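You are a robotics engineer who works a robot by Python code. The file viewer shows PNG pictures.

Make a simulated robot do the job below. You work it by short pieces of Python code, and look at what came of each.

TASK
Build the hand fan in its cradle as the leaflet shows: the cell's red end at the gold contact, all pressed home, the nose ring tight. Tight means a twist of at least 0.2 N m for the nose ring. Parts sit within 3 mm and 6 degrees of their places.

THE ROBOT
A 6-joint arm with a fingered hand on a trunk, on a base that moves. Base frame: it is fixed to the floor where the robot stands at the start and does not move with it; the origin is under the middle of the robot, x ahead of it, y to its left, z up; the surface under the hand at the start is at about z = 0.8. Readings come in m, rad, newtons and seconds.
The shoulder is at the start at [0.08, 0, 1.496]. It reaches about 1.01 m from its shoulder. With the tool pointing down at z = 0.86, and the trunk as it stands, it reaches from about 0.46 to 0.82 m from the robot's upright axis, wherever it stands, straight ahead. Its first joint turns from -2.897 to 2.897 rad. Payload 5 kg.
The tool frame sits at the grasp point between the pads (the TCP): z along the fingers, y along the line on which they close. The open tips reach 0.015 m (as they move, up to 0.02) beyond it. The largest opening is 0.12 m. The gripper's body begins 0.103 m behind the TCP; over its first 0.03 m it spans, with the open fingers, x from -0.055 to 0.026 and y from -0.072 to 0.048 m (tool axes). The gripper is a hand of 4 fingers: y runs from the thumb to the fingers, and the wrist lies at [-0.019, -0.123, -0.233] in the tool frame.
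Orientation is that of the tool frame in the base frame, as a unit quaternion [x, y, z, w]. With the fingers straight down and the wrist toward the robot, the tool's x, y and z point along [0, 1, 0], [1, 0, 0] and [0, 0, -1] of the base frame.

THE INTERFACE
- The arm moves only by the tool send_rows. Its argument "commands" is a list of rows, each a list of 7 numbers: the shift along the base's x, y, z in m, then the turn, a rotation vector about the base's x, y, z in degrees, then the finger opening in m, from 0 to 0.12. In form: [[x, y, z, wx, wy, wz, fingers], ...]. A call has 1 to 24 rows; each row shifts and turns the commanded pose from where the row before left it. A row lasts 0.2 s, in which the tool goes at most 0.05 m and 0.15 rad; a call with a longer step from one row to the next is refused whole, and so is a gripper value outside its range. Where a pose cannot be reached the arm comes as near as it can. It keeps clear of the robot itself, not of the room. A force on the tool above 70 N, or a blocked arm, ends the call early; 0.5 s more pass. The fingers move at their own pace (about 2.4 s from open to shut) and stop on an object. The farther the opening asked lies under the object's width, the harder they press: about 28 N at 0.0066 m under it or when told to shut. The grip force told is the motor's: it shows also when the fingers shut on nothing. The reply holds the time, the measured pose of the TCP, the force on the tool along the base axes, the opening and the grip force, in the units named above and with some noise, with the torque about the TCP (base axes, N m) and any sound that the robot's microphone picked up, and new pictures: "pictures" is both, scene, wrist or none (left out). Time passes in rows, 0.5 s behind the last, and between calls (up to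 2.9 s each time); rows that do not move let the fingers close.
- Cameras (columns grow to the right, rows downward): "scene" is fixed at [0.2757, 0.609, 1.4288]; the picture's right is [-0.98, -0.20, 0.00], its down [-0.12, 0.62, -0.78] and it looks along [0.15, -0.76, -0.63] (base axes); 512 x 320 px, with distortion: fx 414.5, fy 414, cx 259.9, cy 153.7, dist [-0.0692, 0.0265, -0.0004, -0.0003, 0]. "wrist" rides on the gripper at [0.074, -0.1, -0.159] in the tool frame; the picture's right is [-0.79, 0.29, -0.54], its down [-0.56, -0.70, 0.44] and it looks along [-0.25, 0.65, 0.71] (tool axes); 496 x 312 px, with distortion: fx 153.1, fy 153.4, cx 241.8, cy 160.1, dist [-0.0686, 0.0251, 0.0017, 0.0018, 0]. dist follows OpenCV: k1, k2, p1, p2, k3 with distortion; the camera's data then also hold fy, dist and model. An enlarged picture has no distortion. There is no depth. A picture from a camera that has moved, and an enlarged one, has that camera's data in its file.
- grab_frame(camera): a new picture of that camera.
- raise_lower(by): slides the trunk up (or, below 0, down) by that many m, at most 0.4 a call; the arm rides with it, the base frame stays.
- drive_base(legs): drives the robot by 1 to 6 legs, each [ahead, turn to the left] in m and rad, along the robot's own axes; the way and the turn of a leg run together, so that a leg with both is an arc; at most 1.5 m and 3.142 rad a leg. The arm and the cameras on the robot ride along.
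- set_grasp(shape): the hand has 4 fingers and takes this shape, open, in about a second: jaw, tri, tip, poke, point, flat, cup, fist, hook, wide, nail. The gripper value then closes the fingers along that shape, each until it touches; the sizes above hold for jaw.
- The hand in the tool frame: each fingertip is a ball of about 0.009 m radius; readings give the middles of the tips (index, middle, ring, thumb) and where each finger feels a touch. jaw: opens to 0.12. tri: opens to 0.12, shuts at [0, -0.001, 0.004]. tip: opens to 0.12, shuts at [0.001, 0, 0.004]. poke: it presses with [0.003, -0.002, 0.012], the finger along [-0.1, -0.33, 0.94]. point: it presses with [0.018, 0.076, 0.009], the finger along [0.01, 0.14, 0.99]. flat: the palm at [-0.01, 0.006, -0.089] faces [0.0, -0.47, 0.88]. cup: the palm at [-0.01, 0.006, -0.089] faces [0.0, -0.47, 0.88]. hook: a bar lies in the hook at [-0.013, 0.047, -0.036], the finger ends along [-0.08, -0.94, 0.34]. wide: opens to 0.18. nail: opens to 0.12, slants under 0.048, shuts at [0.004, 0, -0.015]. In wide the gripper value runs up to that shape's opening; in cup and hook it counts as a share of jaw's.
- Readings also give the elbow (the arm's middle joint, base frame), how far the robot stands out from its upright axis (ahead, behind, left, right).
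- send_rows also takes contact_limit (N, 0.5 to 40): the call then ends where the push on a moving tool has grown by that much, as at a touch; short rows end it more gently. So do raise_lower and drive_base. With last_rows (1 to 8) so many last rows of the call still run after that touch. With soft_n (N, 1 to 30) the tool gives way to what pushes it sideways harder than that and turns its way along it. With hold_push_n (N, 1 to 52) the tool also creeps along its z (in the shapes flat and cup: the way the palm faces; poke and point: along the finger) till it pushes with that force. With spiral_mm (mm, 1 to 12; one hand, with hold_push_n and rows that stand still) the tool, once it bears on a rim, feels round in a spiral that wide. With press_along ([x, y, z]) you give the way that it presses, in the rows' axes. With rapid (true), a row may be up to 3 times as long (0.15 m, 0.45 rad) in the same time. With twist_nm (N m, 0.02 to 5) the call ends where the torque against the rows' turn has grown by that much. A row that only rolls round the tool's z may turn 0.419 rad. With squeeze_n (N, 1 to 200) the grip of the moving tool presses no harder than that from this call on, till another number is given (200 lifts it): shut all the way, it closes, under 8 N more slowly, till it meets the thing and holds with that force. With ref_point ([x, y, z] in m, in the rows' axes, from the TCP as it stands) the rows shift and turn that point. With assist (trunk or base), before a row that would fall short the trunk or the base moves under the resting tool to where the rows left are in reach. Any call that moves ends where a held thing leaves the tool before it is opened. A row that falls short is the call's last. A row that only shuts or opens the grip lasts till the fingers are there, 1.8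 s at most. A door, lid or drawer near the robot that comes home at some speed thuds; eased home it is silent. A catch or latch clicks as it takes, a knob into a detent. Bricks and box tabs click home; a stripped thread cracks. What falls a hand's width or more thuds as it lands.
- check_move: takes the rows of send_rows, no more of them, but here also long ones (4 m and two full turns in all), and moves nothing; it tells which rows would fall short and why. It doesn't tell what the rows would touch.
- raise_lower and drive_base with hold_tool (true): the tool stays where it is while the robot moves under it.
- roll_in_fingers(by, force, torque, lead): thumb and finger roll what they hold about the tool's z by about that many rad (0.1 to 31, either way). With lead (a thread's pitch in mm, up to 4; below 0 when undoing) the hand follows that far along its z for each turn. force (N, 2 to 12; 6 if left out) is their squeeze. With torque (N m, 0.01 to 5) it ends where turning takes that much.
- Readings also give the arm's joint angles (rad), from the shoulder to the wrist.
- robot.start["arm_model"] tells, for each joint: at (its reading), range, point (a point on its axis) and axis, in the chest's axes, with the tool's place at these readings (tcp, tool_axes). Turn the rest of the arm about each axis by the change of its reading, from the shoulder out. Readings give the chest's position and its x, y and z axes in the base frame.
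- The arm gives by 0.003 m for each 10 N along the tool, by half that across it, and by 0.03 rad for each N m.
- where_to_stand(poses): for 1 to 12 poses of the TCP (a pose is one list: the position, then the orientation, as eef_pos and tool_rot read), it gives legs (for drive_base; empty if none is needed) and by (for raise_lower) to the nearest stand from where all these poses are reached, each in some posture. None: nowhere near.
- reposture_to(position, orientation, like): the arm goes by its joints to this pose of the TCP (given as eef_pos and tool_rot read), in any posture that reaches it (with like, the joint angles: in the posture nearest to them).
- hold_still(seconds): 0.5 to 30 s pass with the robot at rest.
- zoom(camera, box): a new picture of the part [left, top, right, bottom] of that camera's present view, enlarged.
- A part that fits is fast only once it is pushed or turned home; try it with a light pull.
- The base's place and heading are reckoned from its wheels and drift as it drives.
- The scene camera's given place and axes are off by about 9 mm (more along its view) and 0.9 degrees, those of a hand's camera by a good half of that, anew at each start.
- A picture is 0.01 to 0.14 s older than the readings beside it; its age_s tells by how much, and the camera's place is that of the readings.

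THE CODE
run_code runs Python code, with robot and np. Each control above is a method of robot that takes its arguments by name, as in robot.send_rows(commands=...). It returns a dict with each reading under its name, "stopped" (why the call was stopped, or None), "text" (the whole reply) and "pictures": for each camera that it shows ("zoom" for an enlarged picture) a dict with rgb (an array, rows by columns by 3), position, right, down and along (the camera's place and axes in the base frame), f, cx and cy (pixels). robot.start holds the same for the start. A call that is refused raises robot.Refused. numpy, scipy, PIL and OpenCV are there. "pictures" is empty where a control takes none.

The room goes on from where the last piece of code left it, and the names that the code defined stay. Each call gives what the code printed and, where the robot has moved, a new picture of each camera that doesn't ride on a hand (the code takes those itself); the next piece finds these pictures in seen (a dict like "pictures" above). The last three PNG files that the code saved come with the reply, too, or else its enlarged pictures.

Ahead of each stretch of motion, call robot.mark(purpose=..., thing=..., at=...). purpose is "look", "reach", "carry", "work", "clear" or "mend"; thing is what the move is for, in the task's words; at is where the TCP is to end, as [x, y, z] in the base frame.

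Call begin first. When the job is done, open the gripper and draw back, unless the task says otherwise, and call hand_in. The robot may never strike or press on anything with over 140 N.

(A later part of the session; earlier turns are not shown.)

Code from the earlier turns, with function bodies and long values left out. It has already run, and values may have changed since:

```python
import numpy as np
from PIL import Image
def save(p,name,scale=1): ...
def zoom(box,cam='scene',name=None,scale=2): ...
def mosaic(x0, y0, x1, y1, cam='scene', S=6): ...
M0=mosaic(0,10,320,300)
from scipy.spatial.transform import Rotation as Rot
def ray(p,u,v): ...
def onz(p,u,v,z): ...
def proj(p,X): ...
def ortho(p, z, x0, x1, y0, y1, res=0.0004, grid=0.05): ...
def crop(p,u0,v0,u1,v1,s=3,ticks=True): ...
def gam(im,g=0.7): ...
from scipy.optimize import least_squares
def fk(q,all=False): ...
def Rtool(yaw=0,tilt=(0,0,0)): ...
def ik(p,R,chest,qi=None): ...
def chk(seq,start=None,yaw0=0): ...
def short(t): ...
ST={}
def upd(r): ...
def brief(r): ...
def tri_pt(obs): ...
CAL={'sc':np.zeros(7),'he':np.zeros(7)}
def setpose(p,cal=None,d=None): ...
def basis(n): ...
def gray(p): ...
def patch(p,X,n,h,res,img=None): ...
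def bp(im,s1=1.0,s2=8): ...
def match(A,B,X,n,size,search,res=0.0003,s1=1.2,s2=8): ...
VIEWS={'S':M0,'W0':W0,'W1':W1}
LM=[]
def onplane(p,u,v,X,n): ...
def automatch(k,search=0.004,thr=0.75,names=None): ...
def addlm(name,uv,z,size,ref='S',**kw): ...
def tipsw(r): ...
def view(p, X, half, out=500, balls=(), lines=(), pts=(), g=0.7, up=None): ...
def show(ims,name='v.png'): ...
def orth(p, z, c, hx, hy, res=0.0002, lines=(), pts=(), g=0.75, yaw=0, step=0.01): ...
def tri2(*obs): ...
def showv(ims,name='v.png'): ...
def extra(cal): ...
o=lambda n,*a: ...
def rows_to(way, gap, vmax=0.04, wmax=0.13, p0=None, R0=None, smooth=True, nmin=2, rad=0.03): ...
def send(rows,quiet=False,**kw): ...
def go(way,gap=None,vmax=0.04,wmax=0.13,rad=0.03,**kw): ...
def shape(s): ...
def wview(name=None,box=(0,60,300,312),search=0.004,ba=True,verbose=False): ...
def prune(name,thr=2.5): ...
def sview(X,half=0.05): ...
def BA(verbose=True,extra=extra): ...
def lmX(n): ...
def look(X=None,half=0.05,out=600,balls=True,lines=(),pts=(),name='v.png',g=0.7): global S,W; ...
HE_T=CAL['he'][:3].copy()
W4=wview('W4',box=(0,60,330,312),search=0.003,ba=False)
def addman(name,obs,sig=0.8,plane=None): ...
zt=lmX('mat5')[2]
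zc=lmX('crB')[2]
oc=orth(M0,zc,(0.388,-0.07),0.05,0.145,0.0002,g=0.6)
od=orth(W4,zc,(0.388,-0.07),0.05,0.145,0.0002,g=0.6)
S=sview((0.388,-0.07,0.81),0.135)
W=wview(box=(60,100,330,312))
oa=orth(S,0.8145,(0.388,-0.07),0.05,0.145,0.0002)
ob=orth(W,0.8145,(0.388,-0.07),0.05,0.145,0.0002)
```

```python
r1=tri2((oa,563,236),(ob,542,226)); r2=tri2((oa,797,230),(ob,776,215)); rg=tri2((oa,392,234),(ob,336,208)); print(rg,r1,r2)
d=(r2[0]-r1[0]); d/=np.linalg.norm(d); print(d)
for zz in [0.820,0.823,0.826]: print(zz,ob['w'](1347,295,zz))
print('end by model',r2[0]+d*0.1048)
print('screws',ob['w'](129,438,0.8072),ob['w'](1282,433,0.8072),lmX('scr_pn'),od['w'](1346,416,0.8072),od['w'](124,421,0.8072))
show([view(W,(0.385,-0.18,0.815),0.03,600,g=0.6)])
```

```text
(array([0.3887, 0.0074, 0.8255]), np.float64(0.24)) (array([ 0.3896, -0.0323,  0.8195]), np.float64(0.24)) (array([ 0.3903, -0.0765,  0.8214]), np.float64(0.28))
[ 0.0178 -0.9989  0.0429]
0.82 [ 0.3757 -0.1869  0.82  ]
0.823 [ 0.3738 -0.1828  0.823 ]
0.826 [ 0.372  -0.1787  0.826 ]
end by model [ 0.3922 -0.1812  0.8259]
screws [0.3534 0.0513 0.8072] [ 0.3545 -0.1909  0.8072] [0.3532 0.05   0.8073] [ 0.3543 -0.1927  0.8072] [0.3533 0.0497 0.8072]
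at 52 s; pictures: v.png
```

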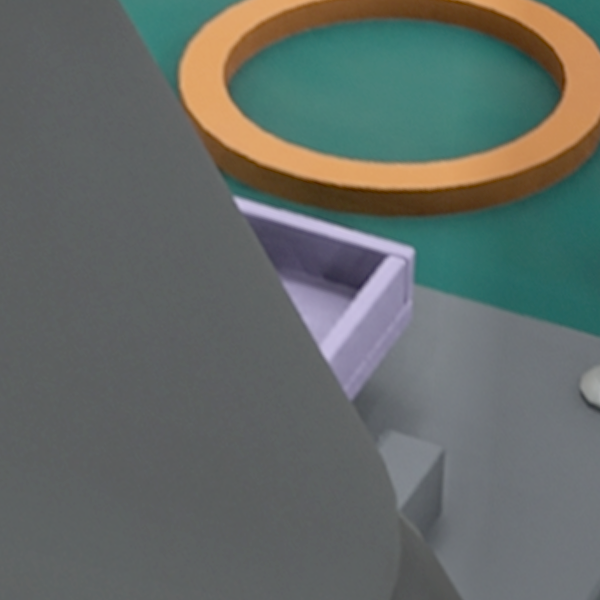

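```python
r=send([[-0.0005,0,0.0003,0,0,-0.5,0],[-0.0005,0,0,0,0,-0.5,0],[0,0,-0.001,0,0,0,0]]+[[0,0,-0.0012,0,0,0,0]]*7,contact_limit=3)
S=sview((0.388,-0.07,0.81),0.135); W=wview(box=(60,100,330,312))
oa=orth(S,0.8145,(0.388,-0.07),0.05,0.145,0.00025); ob=orth(W,0.8145,(0.388,-0.07),0.05,0.145,0.00025)
showv([oa,ob])
```

```text
t 53.3 p [0.3884, -0.0764, 0.8062] rv [ 0.08 -0.08 -1.54] F [0.5, -0.2, 1.9] T [0.02, 0.0, -0.01] gap 0.0328 gf 5.9 STOP: stopped in row 5: the force on the tool changed by as much as was asked; the commanded pose now lies on the row's line, as far along as the tool got
   | touch: [[0.0027, 0.0186, -0.014], -, -, [0.0026, -0.0188, -0.0132]]
   | joints allow a turn about the tool's z of: [2.967, -2.793]
   | stopped in row 5: the force on the tool changed by as much as was asked; the commanded pose now lies on the row's line, as far along as the tool got
at 53 s; pictures: scene, v.png
```

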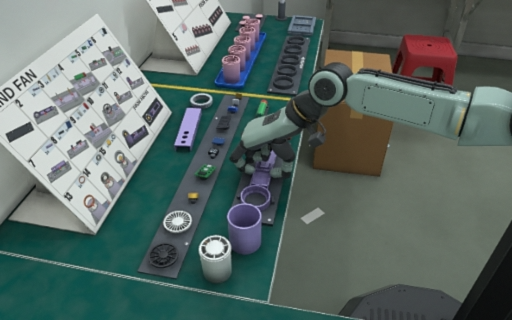

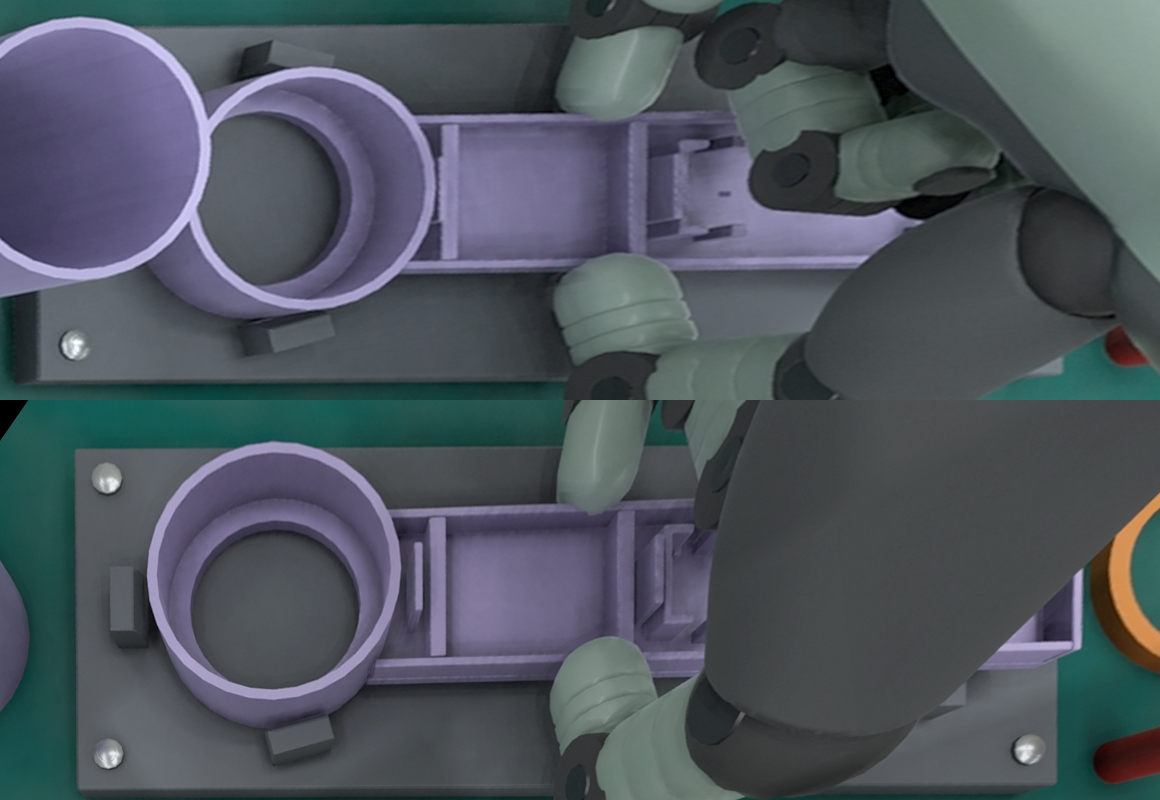

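```python
def addw(name,q,u,v,z,size,ref,**kw):
    X=q['w'](u,v,z); l=addlm(name,proj(VIEWS[ref],X),z,size,ref=ref,**kw); return l
addw('c_s1',od,121,58,0.8073,0.006,'W4',thr=0.7); addw('c_s2',od,124,421,0.8073,0.006,'W4',thr=0.7); addw('c_s3',od,1346,416,0.8073,0.006,'W4',thr=0.7)
addw('c_k1',od,80,19,zc,0.005,'W4',thr=0.7); addw('c_k2',od,83,469,zc,0.005,'W4',thr=0.7); addw('c_k3',od,1383,461,zc,0.005,'W4',thr=0.7)
def refine(W,search=0.003,verbose=True):
    for it in range(2):
        ob_=[]
        for l in LM:
            if not l.get('auto') or l.get('gone') or (len(l['obs'])<2 and l.get('ref','S')=='S'): continue
            ref=l.get('ref','S'); A=VIEWS[ref]; X=onplane(A,*l['obs'][ref],l['X'],l['n'])
            m=match(A,W,X,l['n'],l['size'],search if it==0 else 0.0015,**l.get('kw',{}))
            if m and m[1]>l.get('thr',0.75): ob_.append((X,m[0],l.get('sig',0.6),l['name']))
        if not ob_: print('no landmarks'); return W
        Xs=np.array([o[0] for o in ob_]); us=np.array([o[1] for o in ob_]); sg=np.array([o[2] for o in ob_])[:,None]
        def f(d):
            setpose(W,d=d*1e-3); return np.r_[((proj(W,Xs)-us)/sg).ravel(),d/np.array([0.7]*3+[2.0]*3)]
        s=least_squares(f,np.zeros(6),loss='soft_l1',f_scale=1.5); W['d']=s.x*1e-3; setpose(W)
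    e=np.linalg.norm(proj(W,Xs)-us,axis=1)
    if verbose: print('refine',len(ob_),'d',s.x.round(2),'err med %.2f max %.2f'%(np.median(e),e.max()),[o[3] for o in ob_ if not o[3].startswith('L')])
    return W
refine(W)
ob=orth(W,0.8145,(0.388,-0.07),0.05,0.145,0.0002); oa=orth(S,0.8145,(0.388,-0.07),0.05,0.145,0.0002)
showv([oa,ob])
```

```text
refine 11 d [ 0.36 -0.28  0.3  -1.42  2.18 -0.25] err med 0.36 max 0.55 ['pcb0', 'pcb1', 'crB', 'crC', 'c_s1', 'c_s2', 'c_s3', 'c_k1', 'c_k2', 'c_k3']
at 53 s; pictures: v.png
```

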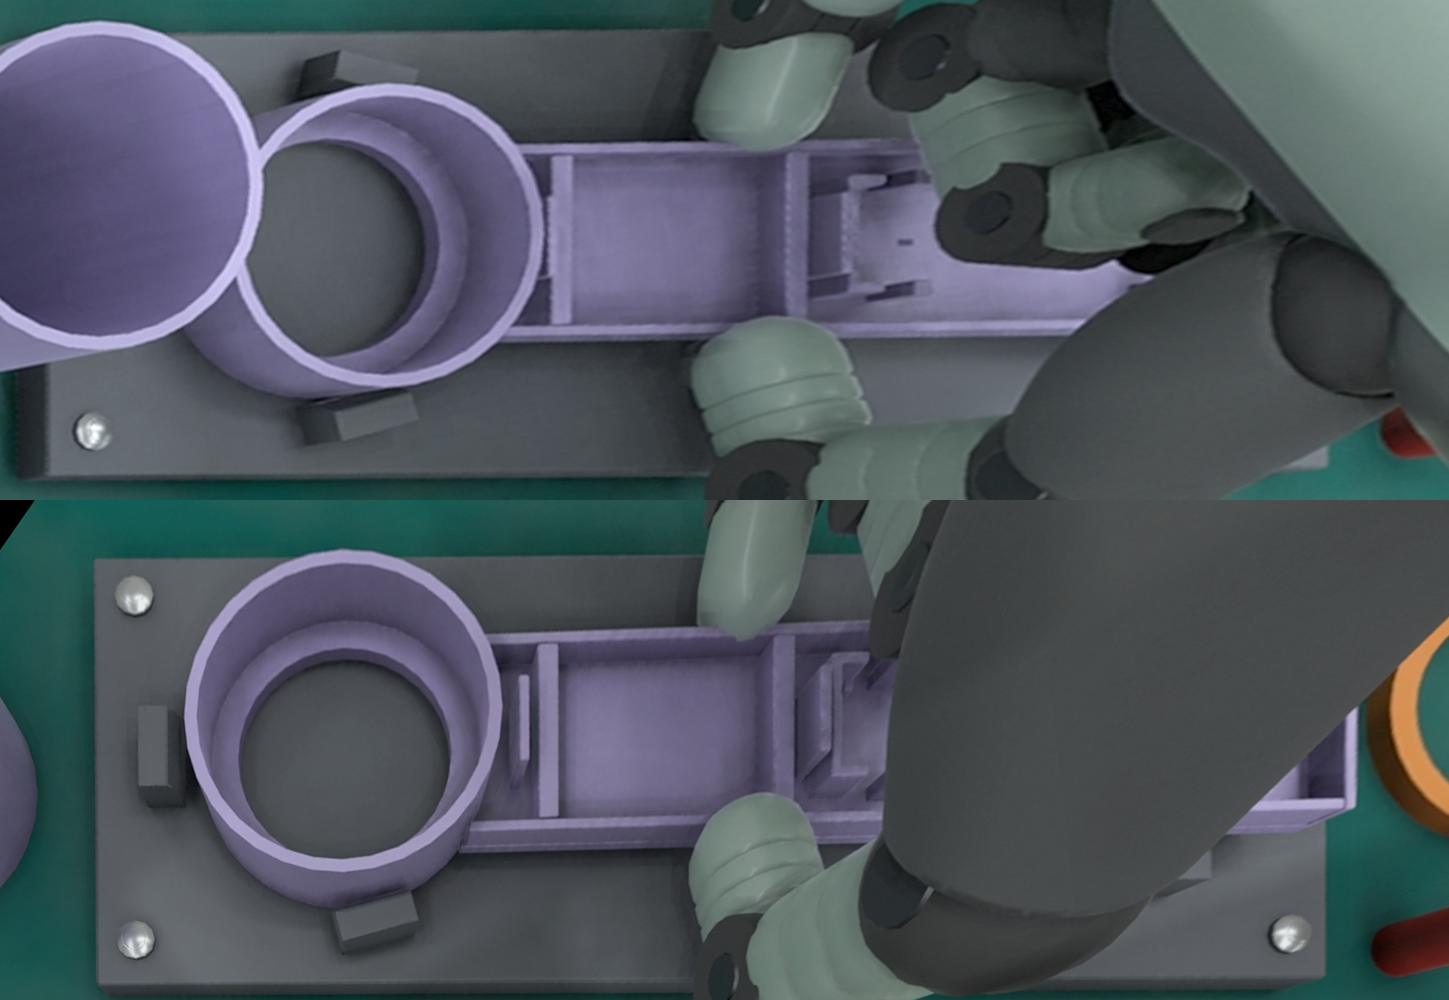

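```python
r1=tri2((oa,562,239),(ob,548,231)); r2=tri2((oa,796,237),(ob,784,222)); rg=tri2((oa,392,235),(ob,343,210)); print(rg,r1,r2)
d=(r2[0]-r1[0]); d/=np.linalg.norm(d); print(d)
for zz in [0.820,0.822,0.824,0.826]: print(zz,ob['w'](1356,307,zz))
print('end by model',r2[0]+d*0.1048)
o2=orth(W4,0.83,(0.388,-0.07),0.055,0.145,0.0002)
for zz in [0.828,0.829,0.830]: print('hover end',zz,o2['w'](1287,359,zz))
show([view(W,(0.375,-0.17,0.815),0.03,600,g=0.6),view(W,(0.385,0.025,0.81),0.03,600,g=0.6)])
```

```text
(array([0.3889, 0.0063, 0.8245]), np.float64(0.05)) (array([ 0.3894, -0.0337,  0.8181]), np.float64(0.07)) (array([ 0.3896, -0.0784,  0.82  ]), np.float64(0.17))
[ 0.0036 -0.9991  0.0429]
0.82 [ 0.3734 -0.1886  0.82  ]
0.822 [ 0.3722 -0.1858  0.822 ]
0.824 [ 0.371 -0.183  0.824]
0.826 [ 0.3698 -0.1803  0.826 ]
end by model [ 0.3899 -0.1831  0.8245]
hover end 0.828 [ 0.3724 -0.1851  0.828 ]
hover end 0.829 [ 0.3718 -0.1838  0.829 ]
hover end 0.83 [ 0.3712 -0.1825  0.83  ]
at 53 s; pictures: v.png
```

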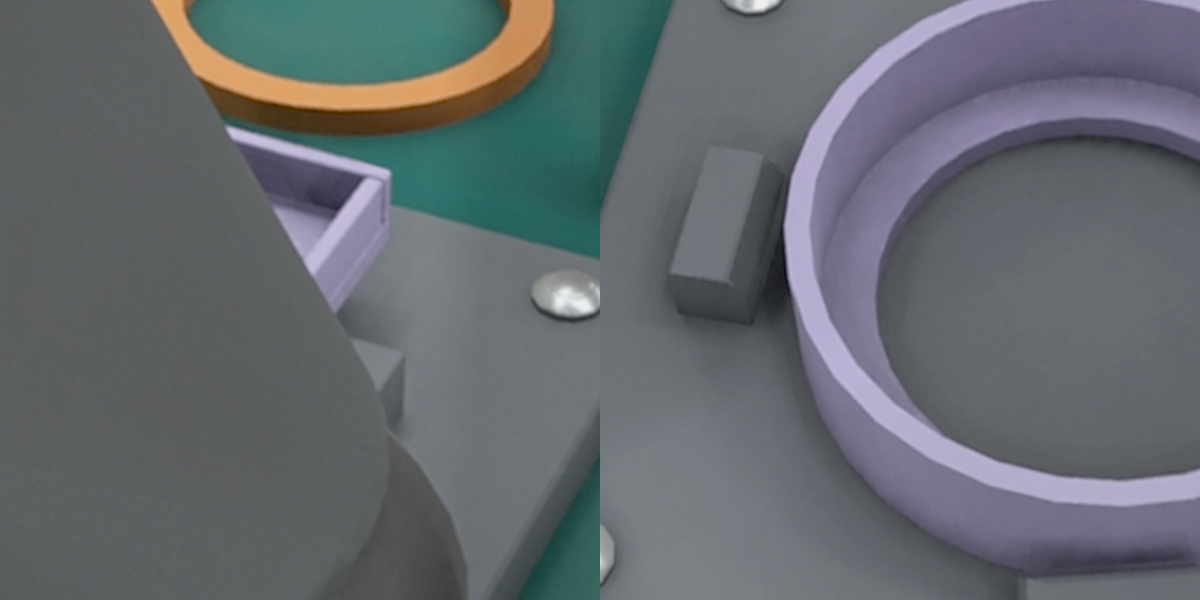

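```python
r=send([[0,0.0013,0.0002,0,0,0,0],[0,0.0012,0,0,0,0,0],[0,0,-0.001,0,0,0,0]]+[[0,0,-0.0012,0,0,0,0]]*7,contact_limit=3)
S=sview((0.388,-0.07,0.81),0.135); W=wview(box=(60,100,330,312)); refine(W)
oa=orth(S,0.8148,(0.388,-0.07),0.05,0.145,0.00025); ob=orth(W,0.8148,(0.388,-0.07),0.05,0.145,0.00025)
showv([oa,ob])
```

```text
t 55.5 p [0.3881, -0.0742, 0.8039] rv [ 0.08 -0.08 -1.54] F [0.8, 0.3, 0.2] T [-0.01, 0.05, -0.01] gap 0.0328 gf 6.2 STOP: stopped in row 8: the force on the tool changed by as much as was asked; the commanded pose now lies on the row's line, as far along as the tool got
   | touch: [[0.0033, 0.0188, -0.0143], -, -, [0.0016, -0.0189, -0.0131]]
   | joints allow a turn about the tool's z of: [2.967, -2.793]
   | stopped in row 8: the force on the tool changed by as much as was asked; the commanded pose now lies on the row's line, as far along as the tool got
refine 11 d [ 0.37 -0.13 -0.96 -1.    2.55 -0.45] err med 0.39 max 0.60 ['pcb0', 'pcb1', 'crB', 'crC', 'c_s1', 'c_s2', 'c_s3', 'c_k1', 'c_k2', 'c_k3']
at 56 s; pictures: scene, v.png
```

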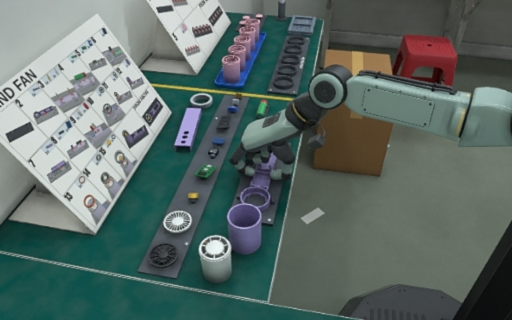

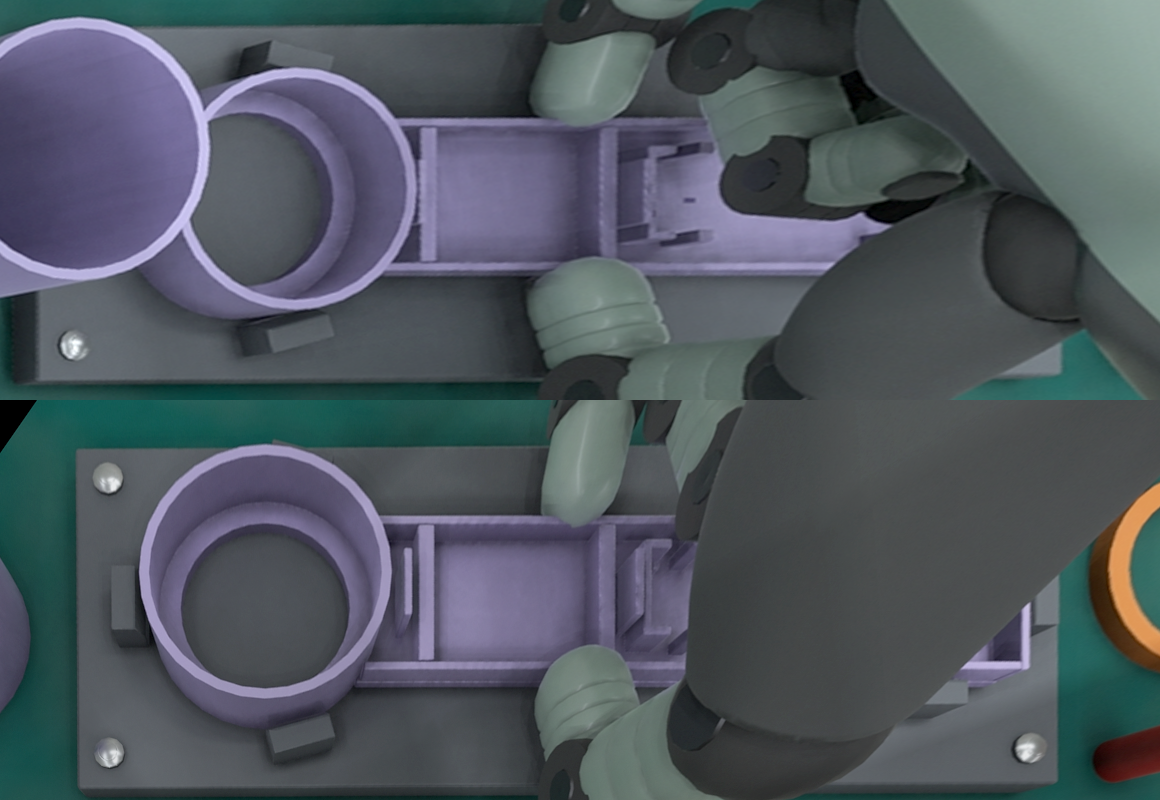

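```python
robot.mark(purpose='clear',thing='back shell',at=[0.388,-0.074,0.85])
r=send([[0,0,-0.001,0,0,0,0.0],[0,0,0,0,0,0,0.044],[0,0,0,0,0,0,0.044],[0,0,0,0,0,0,0.044]])
robot.mark(purpose='reach',thing='gold contact',at=[0.50,-0.37,0.875])
r=go([ST['p']+[0,0,0.05],((0.47,-0.30,0.875),Rtool(0))],gap=0.044)
shape('tip')
r=go([((0.515,-0.385,0.862),Rtool(0))],gap=0.034,vmax=0.015)
print(r['fingertips'])
S=sview((0.388,-0.07,0.81),0.135); SC1=S
oa=orth(S,0.8148,(0.388,-0.07),0.05,0.145,0.0002); show([oa],'o.png')
```

```text
t 57.6 p [0.3884, -0.0744, 0.8035] rv [ 0.08 -0.4  -1.54] F [0.5, -0.1, 3.5] T [0.01, -0.08, 0.05] gap 0.0448 gf 0.1 STOP: None
   | mean force: [-0.6, 0.45, 2.4]
   | touch: [[0.0071, 0.0269, -0.0037], -, -, -]
   | joints allow a turn about the tool's z of: [2.967, -2.793]
t 60.0 p [0.4686, -0.2997, 0.8718] rv [0.16 0.16 0.24] F [0.3, 0.3, 1.0] T [0.02, 0.0, 0.02] gap 0.045 gf 0.1 STOP: None
   | joints allow a turn about the tool's z of: [2.618, -1.222]
tip [[-0.0003, 0.0678, 0.0031], [-0.0114, -0.0036, -0.0566], [-0.0329, -0.008, -0.066], [0.0009, -0.0697, 0.0028]] 0.1116 [0.4688, -0.2995, 0.8718]
t 63.4 p [0.5151, -0.3849, 0.864] rv [0.08 0.08 0.16] F [-0.4, 0.4, -0.3] T [0.0, 0.03, 0.0] gap 0.0368 gf 1.9 STOP: None
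   | joints allow a turn about the tool's z of: [1.92, -0.524]
[[0.0015, 0.025, 0.0049], [-0.012, -0.0042, -0.0562], [-0.0329, -0.0078, -0.0646], [0.0, -0.0287, 0.0028]]
at 63 s; pictures: scene, o.png
```

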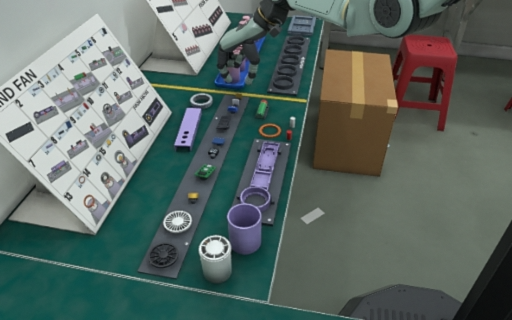

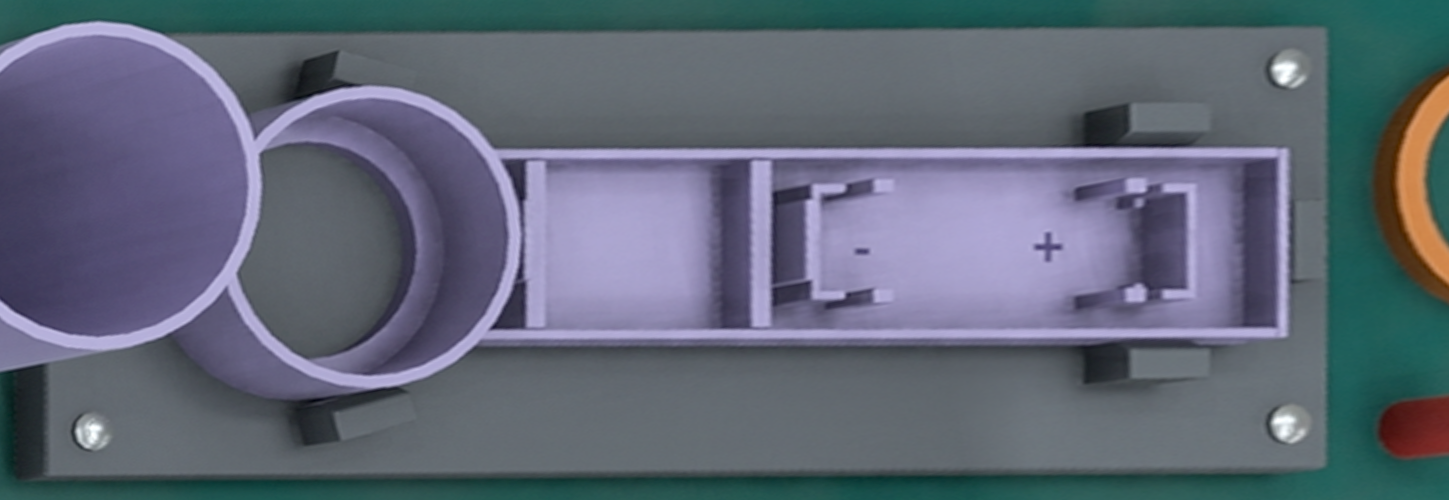

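```python
for l in LM:
    if l['name'] in('stripC','stripD'): l['X']=onz(M0,*l['obs']['S'],0.8021); l['plane']='strip'
    if l['name'] in('stripA','stripB'): l['plane']='strip'
W5=wview('W5',box=(0,60,330,312),search=0.003,verbose=True)
print([l['name'] for l in LM if 'W5' in l['obs']])
S=sview((0.515,-0.36,0.83),0.06)
T=tipsw(ST['r'])
qa=view(S,(0.515,-0.365,0.825),0.045,700,balls=T); qb=view(W5,(0.515,-0.365,0.825),0.045,700,balls=T); show([qa,qb])
```

```text
cost 126 n 792 sc [ -9.6213 -25.8894 -13.3721   8.2355   3.3359  -1.2795   0.1554] he [ 6.3758 -0.1285  5.7194  8.3547  3.5372 -1.3113  1.4445]
  S 122 med 0.11 max 2.9 []
  W0 93 med 0.12 max 3.4 [-0.87  0.98  0.2   0.61 -0.27  0.78]
  W1 105 med 0.17 max 9.3 [ 0.02 -0.25 -0.07 -0.22  0.29  0.81]
  W2 9 med 0.15 max 3.3 [ 0.7  -0.13  0.56 -0.35 -0.1  -0.58]
  W3 9 med 0.20 max 0.3 [-0.49  0.04 -0.3   0.1   0.59 -0.2 ]
  W4 23 med 0.14 max 1.1 [-0.65  0.54 -0.18  0.04 -0.48  0.26]
  W5 2 med 0.22 max 0.3 [ 0.48  0.06  0.08  0.29 -0.02 -0.98]
W5 matches 2 d [ 0.48  0.06  0.08  0.29 -0.02 -0.98] he [ 6.38 -0.13  5.72  8.35  3.54 -1.31  1.44]
['L90', 'd88']
at 63 s; pictures: v.png
```

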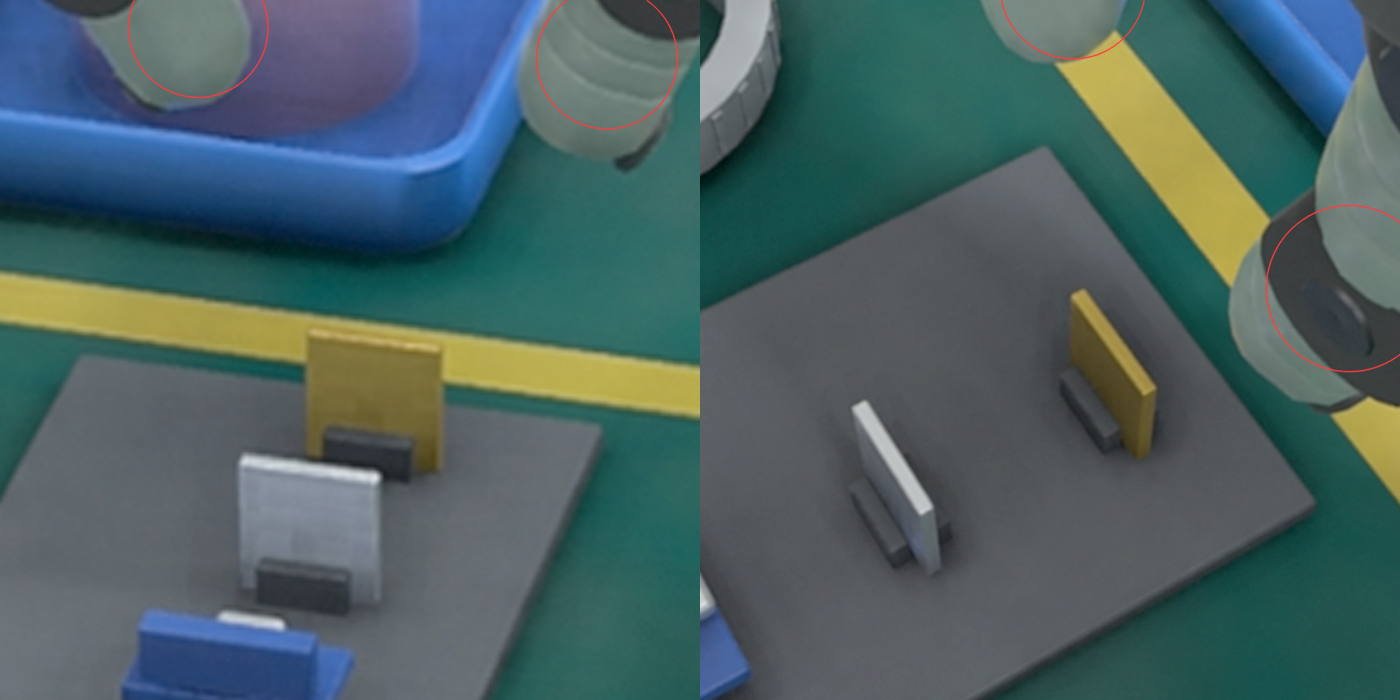

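```python
def addq(name,qa,ua,qb,ub,k,sig=0.8,plane=None):
    LM[:]=[l for l in LM if l['name']!=name]
    addman(name,{'S':(qa,*ua),k:(qb,*ub)},sig,plane)
addq('mC',qa,(80,355),qb,(345,147),'W5',1.0,'strip'); addq('mD',qa,(602,426),qb,(616,501),'W5',1.0,'strip')
addq('gF',qa,(310,331),qb,(379,293),'W5',plane='ct'); addq('gN',qa,(442,345),qb,(448,391),'W5',plane='ct')
addq('sF',qa,(241,456),qb,(159,405),'W5',plane='ct'); addq('sN',qa,(380,472),qb,(225,511),'W5',plane='ct')
BA(False); print(automatch('W5',0.003),[l['name'] for l in LM if 'W5' in l['obs']]); prune('W5'); BA()
for n in ['mC','mD','gF','gN','sF','sN','mat5','crB','crC']: print(n,lmX(n))
setpose(S); T=tipsw(ST['r'])
qa=view(S,ST['p'],0.045,500,balls=T); qb=view(W5,ST['p'],0.045,500,balls=T); show([qa,qb]); print(T)
```

```text
3 ['L90', 'd88', 'mat18', 'mC', 'mD', 'gF', 'gN', 'sF', 'sN']
cost 134 n 826 sc [ -9.191  -26.1963 -13.0431   8.9293   3.8479  -1.6122  -0.0112] he [ 6.4007 -0.1022  5.7195  8.8758  3.96   -1.1182  1.7655]
  S 129 med 0.13 max 2.9 []
  W0 93 med 0.12 max 3.4 [-0.86  0.88  0.09  0.7  -0.31  0.59]
  W1 105 med 0.16 max 9.3 [ 0.02 -0.32 -0.11 -0.12  0.27  0.63]
  W2 9 med 0.14 max 3.3 [ 0.71 -0.12  0.58 -0.3  -0.18 -0.73]
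  W3 9 med 0.18 max 0.3 [-0.52  0.07 -0.28  0.18  0.65 -0.35]
  W4 23 med 0.15 max 1.0 [-0.71  0.62 -0.18  0.11 -0.65  0.2 ]
  W5 9 med 0.25 max 0.4 [ 0.54  0.04  0.13 -0.08  0.24 -0.3 ]
mC [ 0.5588 -0.3905  0.8017]
mD [ 0.4875 -0.3909  0.8017]
gF [ 0.5223 -0.3738  0.8217]
gN [ 0.5048 -0.3736  0.8217]
sF [ 0.5224 -0.3407  0.8217]
sN [ 0.5046 -0.3407  0.8219]
mat5 [ 0.6128 -0.0559  0.7985]
crB [ 0.344  -0.2001  0.8058]
crC [0.3429 0.0587 0.8058]
[[ 0.5401 -0.3833  0.8591]
 [ 0.511  -0.397   0.9202]
 [ 0.5075 -0.4179  0.9286]
 [ 0.4864 -0.385   0.8612]]
at 63 s; pictures: v.png
```

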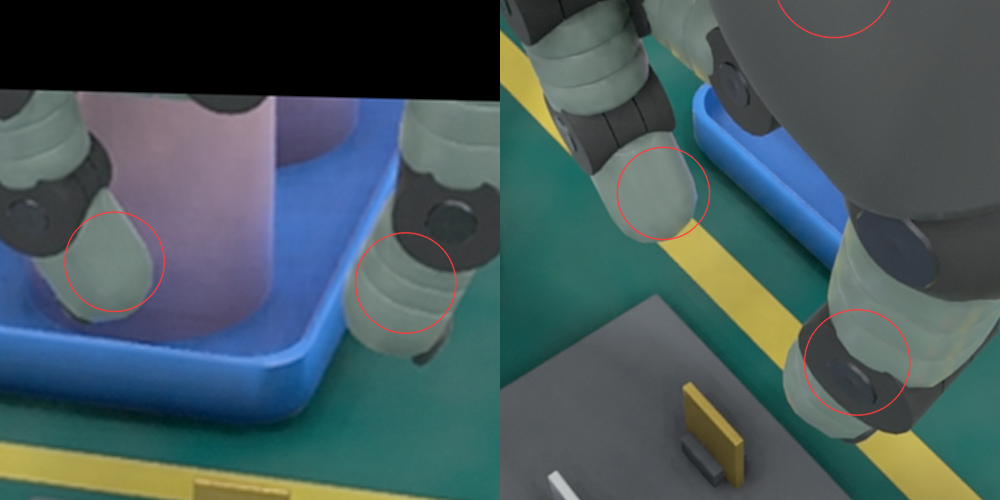

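```python
r=upd(robot.hold_still(seconds=0.5)); brief(r); print(r['fingertips']); T=tipsw(r)
S=sview(ST['p'],0.06); Wt=wview(box=(130,130,250,260)); Wt['d']=W5['d']; Wt['tool_p']=W5['tool_p']; Wt['tool_R']=W5['tool_R']; setpose(Wt)
q4=[view(S,T[0],0.02,400,balls=T,g=0.6),view(Wt,T[0],0.02,400,balls=T,g=0.6),view(S,T[3],0.02,400,balls=T,g=0.6),view(Wt,T[3],0.02,400,balls=T,g=0.6)]; show(q4)
```

```text
t 63.9 p [0.5151, -0.3849, 0.8637] rv [0.08 0.08 0.16] F [0.5, 0.4, 0.0] T [-0.02, 0.01, 0.01] gap 0.0329 gf 0.0 STOP: None
   | mean force: [0.05, -0.06, 0.04]
[[0.0015, 0.025, 0.0049], [-0.0124, -0.0041, -0.0559], [-0.0333, -0.007, -0.0659], [0.0, -0.0271, 0.0044]]
at 64 s; pictures: scene, v.png
```

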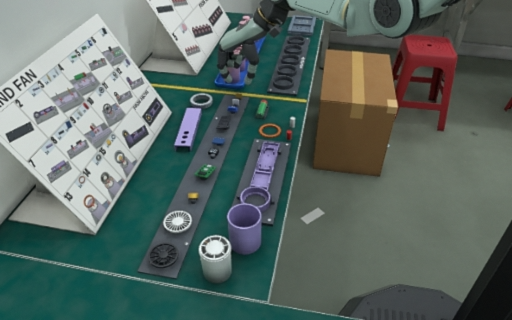

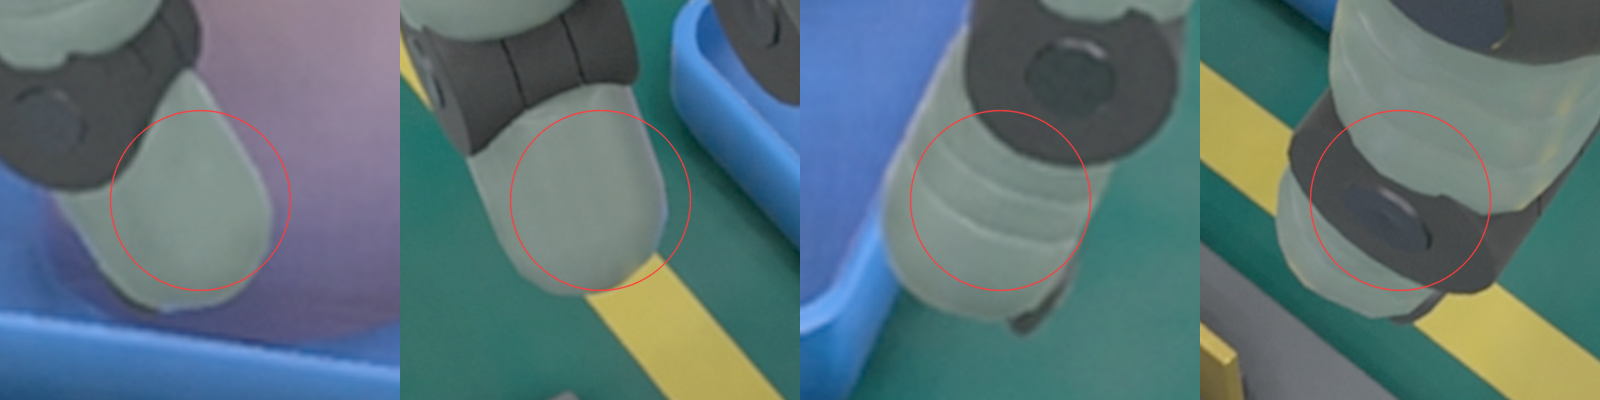

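```python
a=tri2((q4[0],188,226),(q4[1],183,212)); b=tri2((q4[2],180,222),(q4[3],172,222))
print((a[0]-T[0])*1000,a[1],(b[0]-T[3])*1000,b[1])
for q,u,v,X in [(q4[0],188,226,T[0]),(q4[1],183,212,T[0]),(q4[2],180,222,T[3]),(q4[3],172,222,T[3])]:
    print((onz(q,u,v,X[2])-X)*1000,ray(q,u,v))
Image.fromarray(np.zeros((8,8,3),np.uint8)).save('n.png')
```

```text
[ 1.0148  1.3255 -2.2414] 0.21 [ 1.0585  3.2615 -1.0234] 0.27
[-0.3045  5.4619  0.    ] [ 0.239  -0.84   -0.4871]
[-0.4754  2.2982  0.    ] [ 0.5756 -0.3532 -0.7375]
[0.9425 4.816  0.    ] [ 0.1961 -0.849  -0.4906]
[0.2885 3.823  0.    ] [ 0.3822 -0.4009 -0.8326]
at 64 s; pictures: n.png
```

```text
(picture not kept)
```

```python
VO=np.array([0.001,0.0023,-0.0015])   # vision minus robot at the pads
def settle(tg,R,gap,tol=0.0005,n=1):
    for i in range(n):
        e=tg-ST['p']; er=np.degrees(Rot.from_matrix(R@ST['R'].T).as_rotvec())
        if np.abs(e).max()<tol and np.abs(er).max()<0.6: break
        send([[float(x) for x in np.r_[e,er,gap]]])
tg=np.array([0.5126,-0.3767,0.825])
robot.mark(purpose='reach',thing='gold contact',at=[float(x) for x in tg])
r=go([(tg+[0,0,0.018],Rtool(0)),tg],gap=0.033,vmax=0.012,rad=0.008)
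qs=look((0.5136,-0.3737,0.818),0.035,600)
```

```text
t 65.4 p [0.5146, -0.3775, 0.8239] rv [-0.32  0.16 -0.49] F [0.2, -0.5, 0.3] T [0.0, -0.03, 0.01] gap 0.0339 gf 0.0 STOP: None
   | joints allow a turn about the tool's z of: [1.745, -0.349]
at 65 s; pictures: scene, v.png
```

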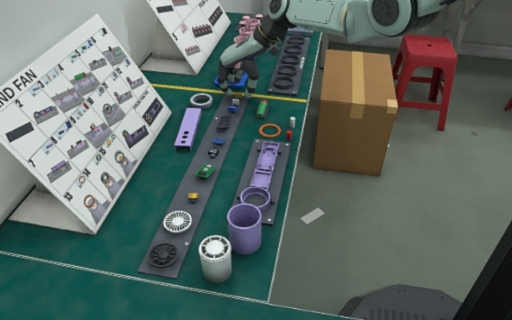

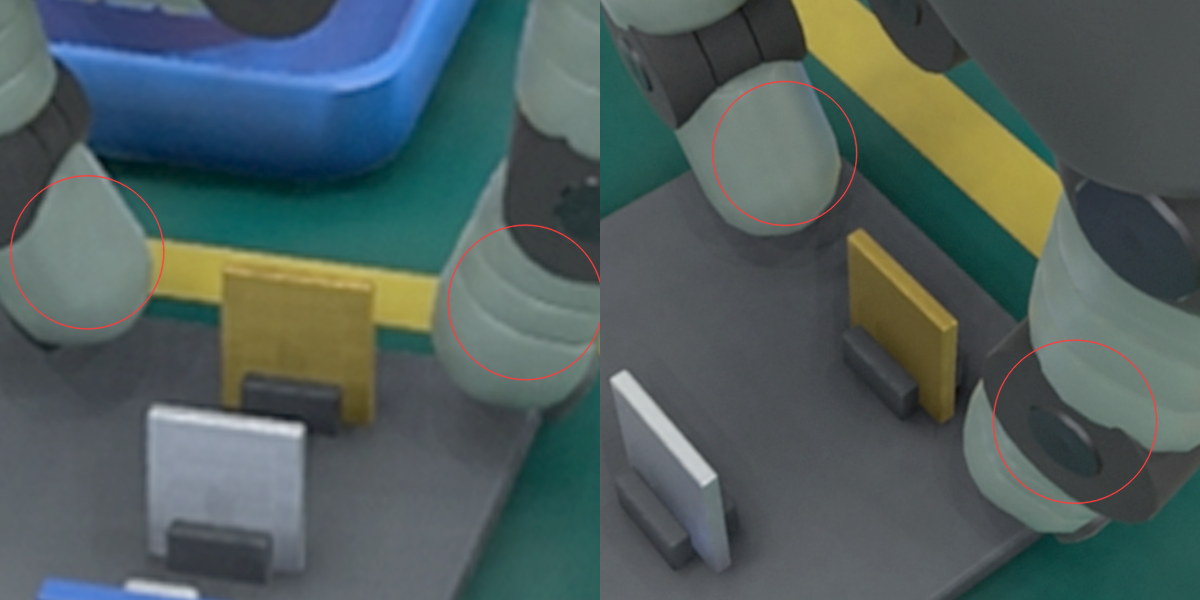

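```python
r=send([[-0.0015,0.0006,0.001,0.2,0,0.3,0.028],[0,0,0,0,0,0,0.022],[0,0,0,0,0,0,0.008],[0,0,0,0,0,0,0.008],[0,0,0,0,0,0,0.008]],squeeze_n=7)
print(r['fingertips'])
qs=look((0.5136,-0.3737,0.818),0.03,600)
```

```text
t 67.9 p [0.5118, -0.3765, 0.8262] rv [0.   0.16 0.08] F [0.4, -0.2, 0.7] T [0.01, 0.0, -0.03] gap 0.0169 gf 7.1 STOP: None
   | mean force: [-0.05, -0.22, -0.04]
   | touch: [[0.0019, 0.0098, 0.0042], -, -, [0.001, -0.0092, 0.0039]]
   | joints allow a turn about the tool's z of: [1.92, -0.349]
[[0.0013, 0.014, 0.0044], [-0.0111, -0.0054, -0.0623], [-0.0332, -0.008, -0.0708], [-0.0009, -0.0156, 0.0032]]
at 68 s; pictures: scene, v.png
```

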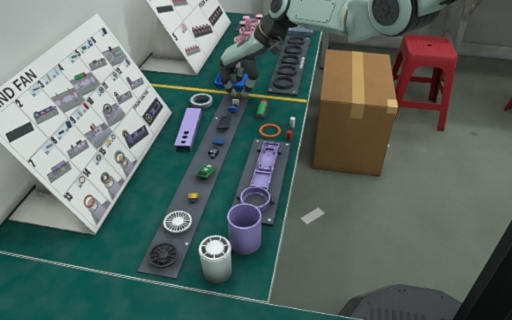

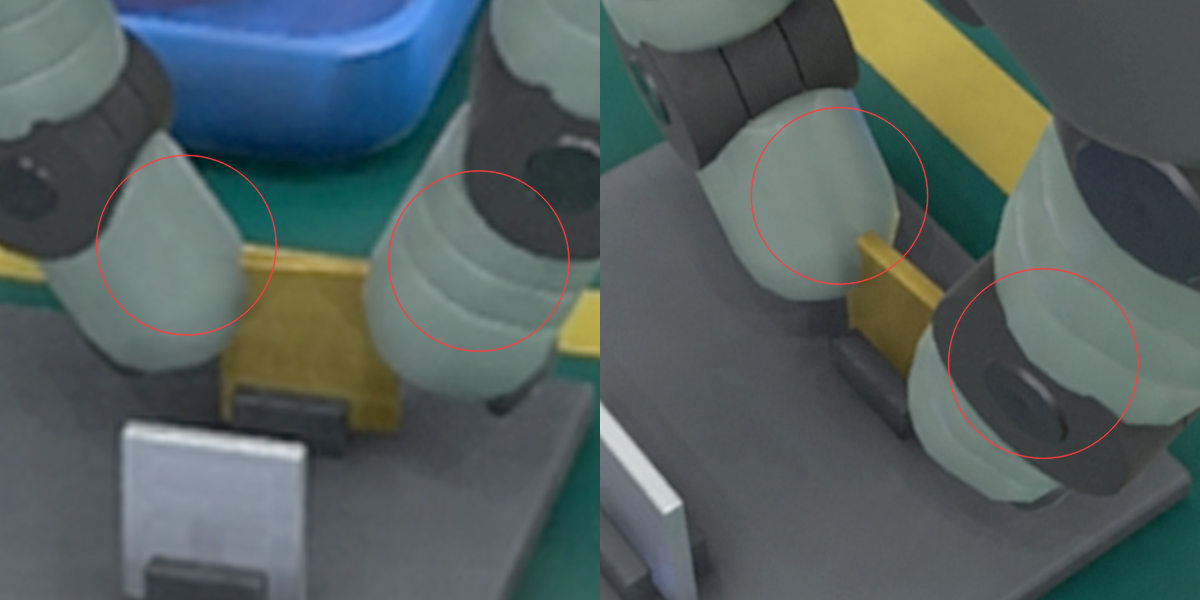

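```python
robot.mark(purpose='carry',thing='gold contact',at=[0.389,-0.16,0.85])
g=0.008
r=send([[0,0,0.003,0,0,0,g],[0,0,0.005,0,0,0,g],[0,0,0.008,0,0,0,g]])
if not r['stopped'] and 'touch' in r['text']:
    r=go([ST['p']+[0,0,0.03],((0.40,-0.18,0.872),Rtool(0)),(0.389,-0.161,0.850)],gap=g,vmax=0.035,rad=0.02)
    print(r['fingertips'])
    W6=wview('W6',box=(0,60,330,312),search=0.003)
    S=sview((0.389,-0.155,0.825),0.05)
    qa=view(S,(0.389,-0.158,0.825),0.035,700); qb=view(W6,(0.389,-0.158,0.825),0.035,700); show([qa,qb])
```

```text
t 68.9 p [0.5136, -0.3771, 0.8417] rv [0.   0.16 0.08] F [-0.1, 0.0, 0.5] T [-0.03, 0.02, 0.03] gap 0.0169 gf 6.9 STOP: None
   | touch: [[0.002, 0.0089, 0.0042], -, -, [0.0013, -0.0092, 0.0026]]
   | joints allow a turn about the tool's z of: [1.92, -0.349]
t 71.6 p [0.3868, -0.1593, 0.8505] rv [-0.08  0.08  0.08] F [0.1, -0.6, -0.1] T [0.01, 0.0, 0.0] gap 0.0169 gf 7.3 STOP: None
   | touch: [[0.0024, 0.0089, 0.0039], -, -, [0.0005, -0.0089, 0.0027]]
   | joints allow a turn about the tool's z of: [2.443, -1.92]
[[0.0013, 0.014, 0.0044], [-0.0109, -0.0032, -0.0701], [-0.0329, -0.0055, -0.0776], [-0.0009, -0.0156, 0.0032]]
W6 matches 28 d [ 0.65 -0.   -0.41  0.24  0.47 -0.01] he [ 6.58 -0.06  5.72 10.2   4.21 -0.76  2.  ]
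at 72 s; pictures: scene, v.png
```

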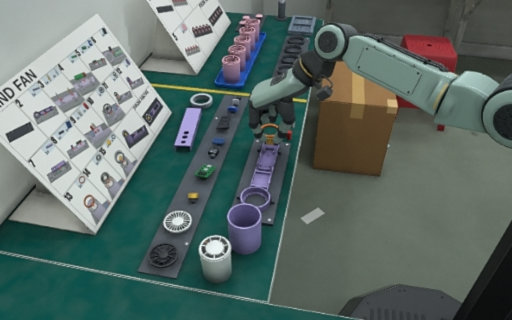

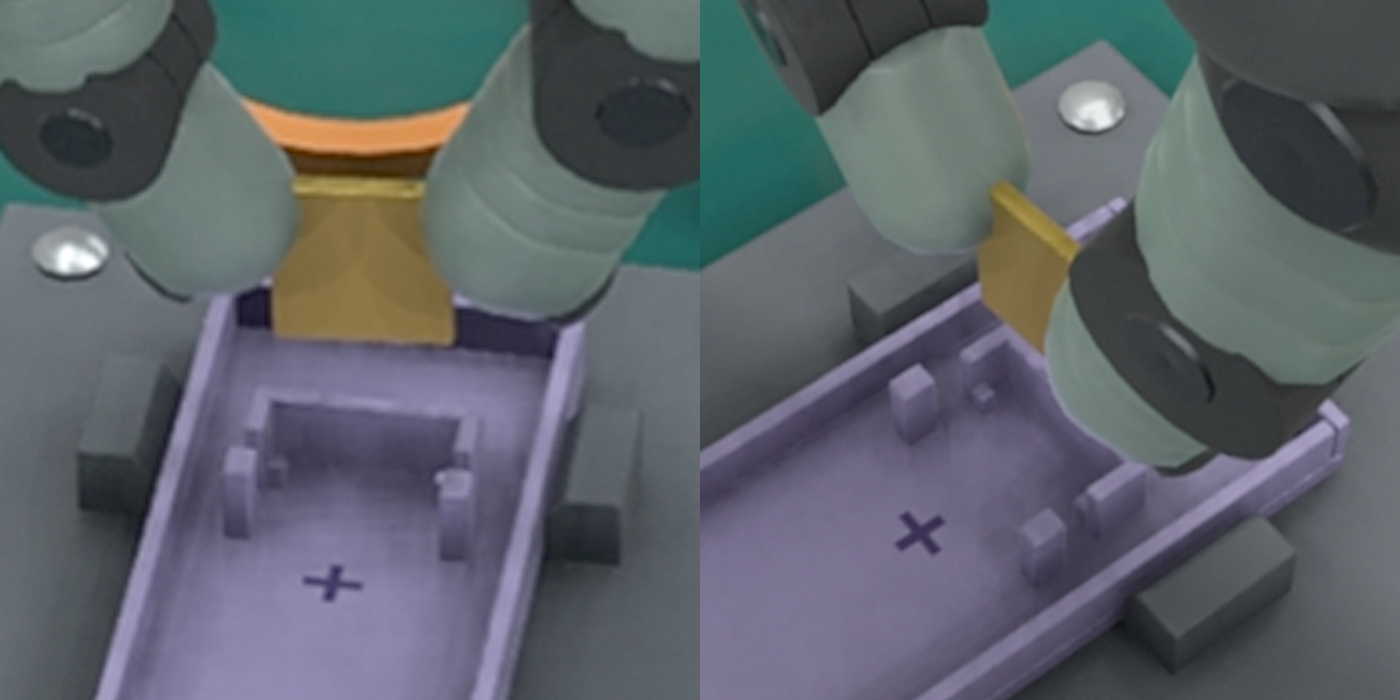

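```python
def fit(obs,X0,rv0=(0,0,0),prior=(50,50,50,20,20,20),verbose=True):
    # obs: (q,u,v,A) for a corner or (q,u,v,A,B) for a point on edge AB; model in mm
    X0=np.array(X0,float); rv0=np.array(rv0,float)
    def f(x):
        R=Rot.from_rotvec(np.radians(rv0+x[3:6])).as_matrix(); t=X0+x[:3]*1e-3; out=[]
        for o in obs:
            q,u,v=o[:3]; d=(q['w'](u,v)-q['position']) if 'w' in q else ray(q,u,v); d=d/np.linalg.norm(d)
            A=t+R@np.array(o[3])*1e-3-q['position']
            if len(o)==4:
                e=A-d*(A@d); b1=np.cross(d,[0,0,1.]); b1/=np.linalg.norm(b1); out+=[e@b1*1e3,e@np.cross(d,b1)*1e3]
            else:
                n=np.cross(d,R@(np.array(o[4],float)-o[3])); out.append(A@n/np.linalg.norm(n)*1e3)
        return np.r_[np.array(out)/0.15,x/np.array(prior)]
    s=least_squares(f,np.zeros(6)); t=X0+s.x[:3]*1e-3; rv=rv0+s.x[3:]
    sd=np.sqrt(np.diag(np.linalg.inv(s.jac.T@s.jac)))
    if verbose: print('fit',t.round(4),'rv',rv.round(2),'sd',sd.round(2),'res mm',(s.fun[:-6]*0.15).round(2))
    return t,Rot.from_rotvec(np.radians(rv)).as_matrix()
def boxlines(t,R,x,y,z):
    c=lambda a,b,d: t+R@np.array([a,b,d])*1e-3
    L=[[c(x[0],y[0],k),c(x[1],y[0],k),c(x[1],y[1],k),c(x[0],y[1],k),c(x[0],y[0],k)] for k in z]
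    return L+[[c(a,b,z[0]),c(a,b,z[1])] for a in x for b in y]
h=1.2; w_=9; H=20
obs=[(qa,273,339,(w_,h,0)),(qa,454,344,(-w_,h,0)),(qa,300,193,(w_,h,H),(-w_,h,H)),(qa,418,197,(w_,h,H),(-w_,h,H)),(qa,300,178,(w_,-h,H),(-w_,-h,H)),(qa,420,181,(w_,-h,H),(-w_,-h,H)),
(qb,283,301,(w_,h,0)),(qb,343,353,(w_,h,0),(-w_,h,0)),(qb,366,261,(w_,h,H),(-w_,h,H)),(qb,378,246,(w_,-h,H),(-w_,-h,H)),(qb,292,192,(w_,h,H),(-w_,h,H)),(qb,306,181,(w_,-h,H),(-w_,-h,H))]
tC,RC=fit(obs,(0.387,-0.157,0.827))
print('in hand',ST['R'].T@(tC-ST['p']))
setpose(SC1); zt=lmX('mat5')[2]; zc=lmX('crB')[2]; print(zt,zc)
Ls=boxlines(tC,RC,(-9,9),(-h,h),(0,20))
show([view(S,tC+[0,0,0.01],0.018,500,lines=Ls),view(W6,tC+[0,0,0.01],0.018,500,lines=Ls)],'v.png')
oa=orth(SC1,zc+0.011,(0.389,-0.158),0.022,0.028,0.00008); ob=orth(W6,zc+0.011,(0.389,-0.158),0.022,0.028,0.00008); show([oa,ob],'o.png')
```

```text
fit [ 0.3876 -0.1575  0.8274] rv [-4.36  0.98  4.23] sd [0.1  0.16 0.16 0.34 1.27 1.19] res mm [-0.07  0.11 -0.19  0.33 -0.18 -0.12 -0.3  -0.13  0.3   0.08 -0.09  0.15 -0.31  0.6   0.03]
in hand [0.0018 0.0008 0.0231]
0.7981878360354593 0.8059852517269253
at 72 s; pictures: v.png, o.png
```

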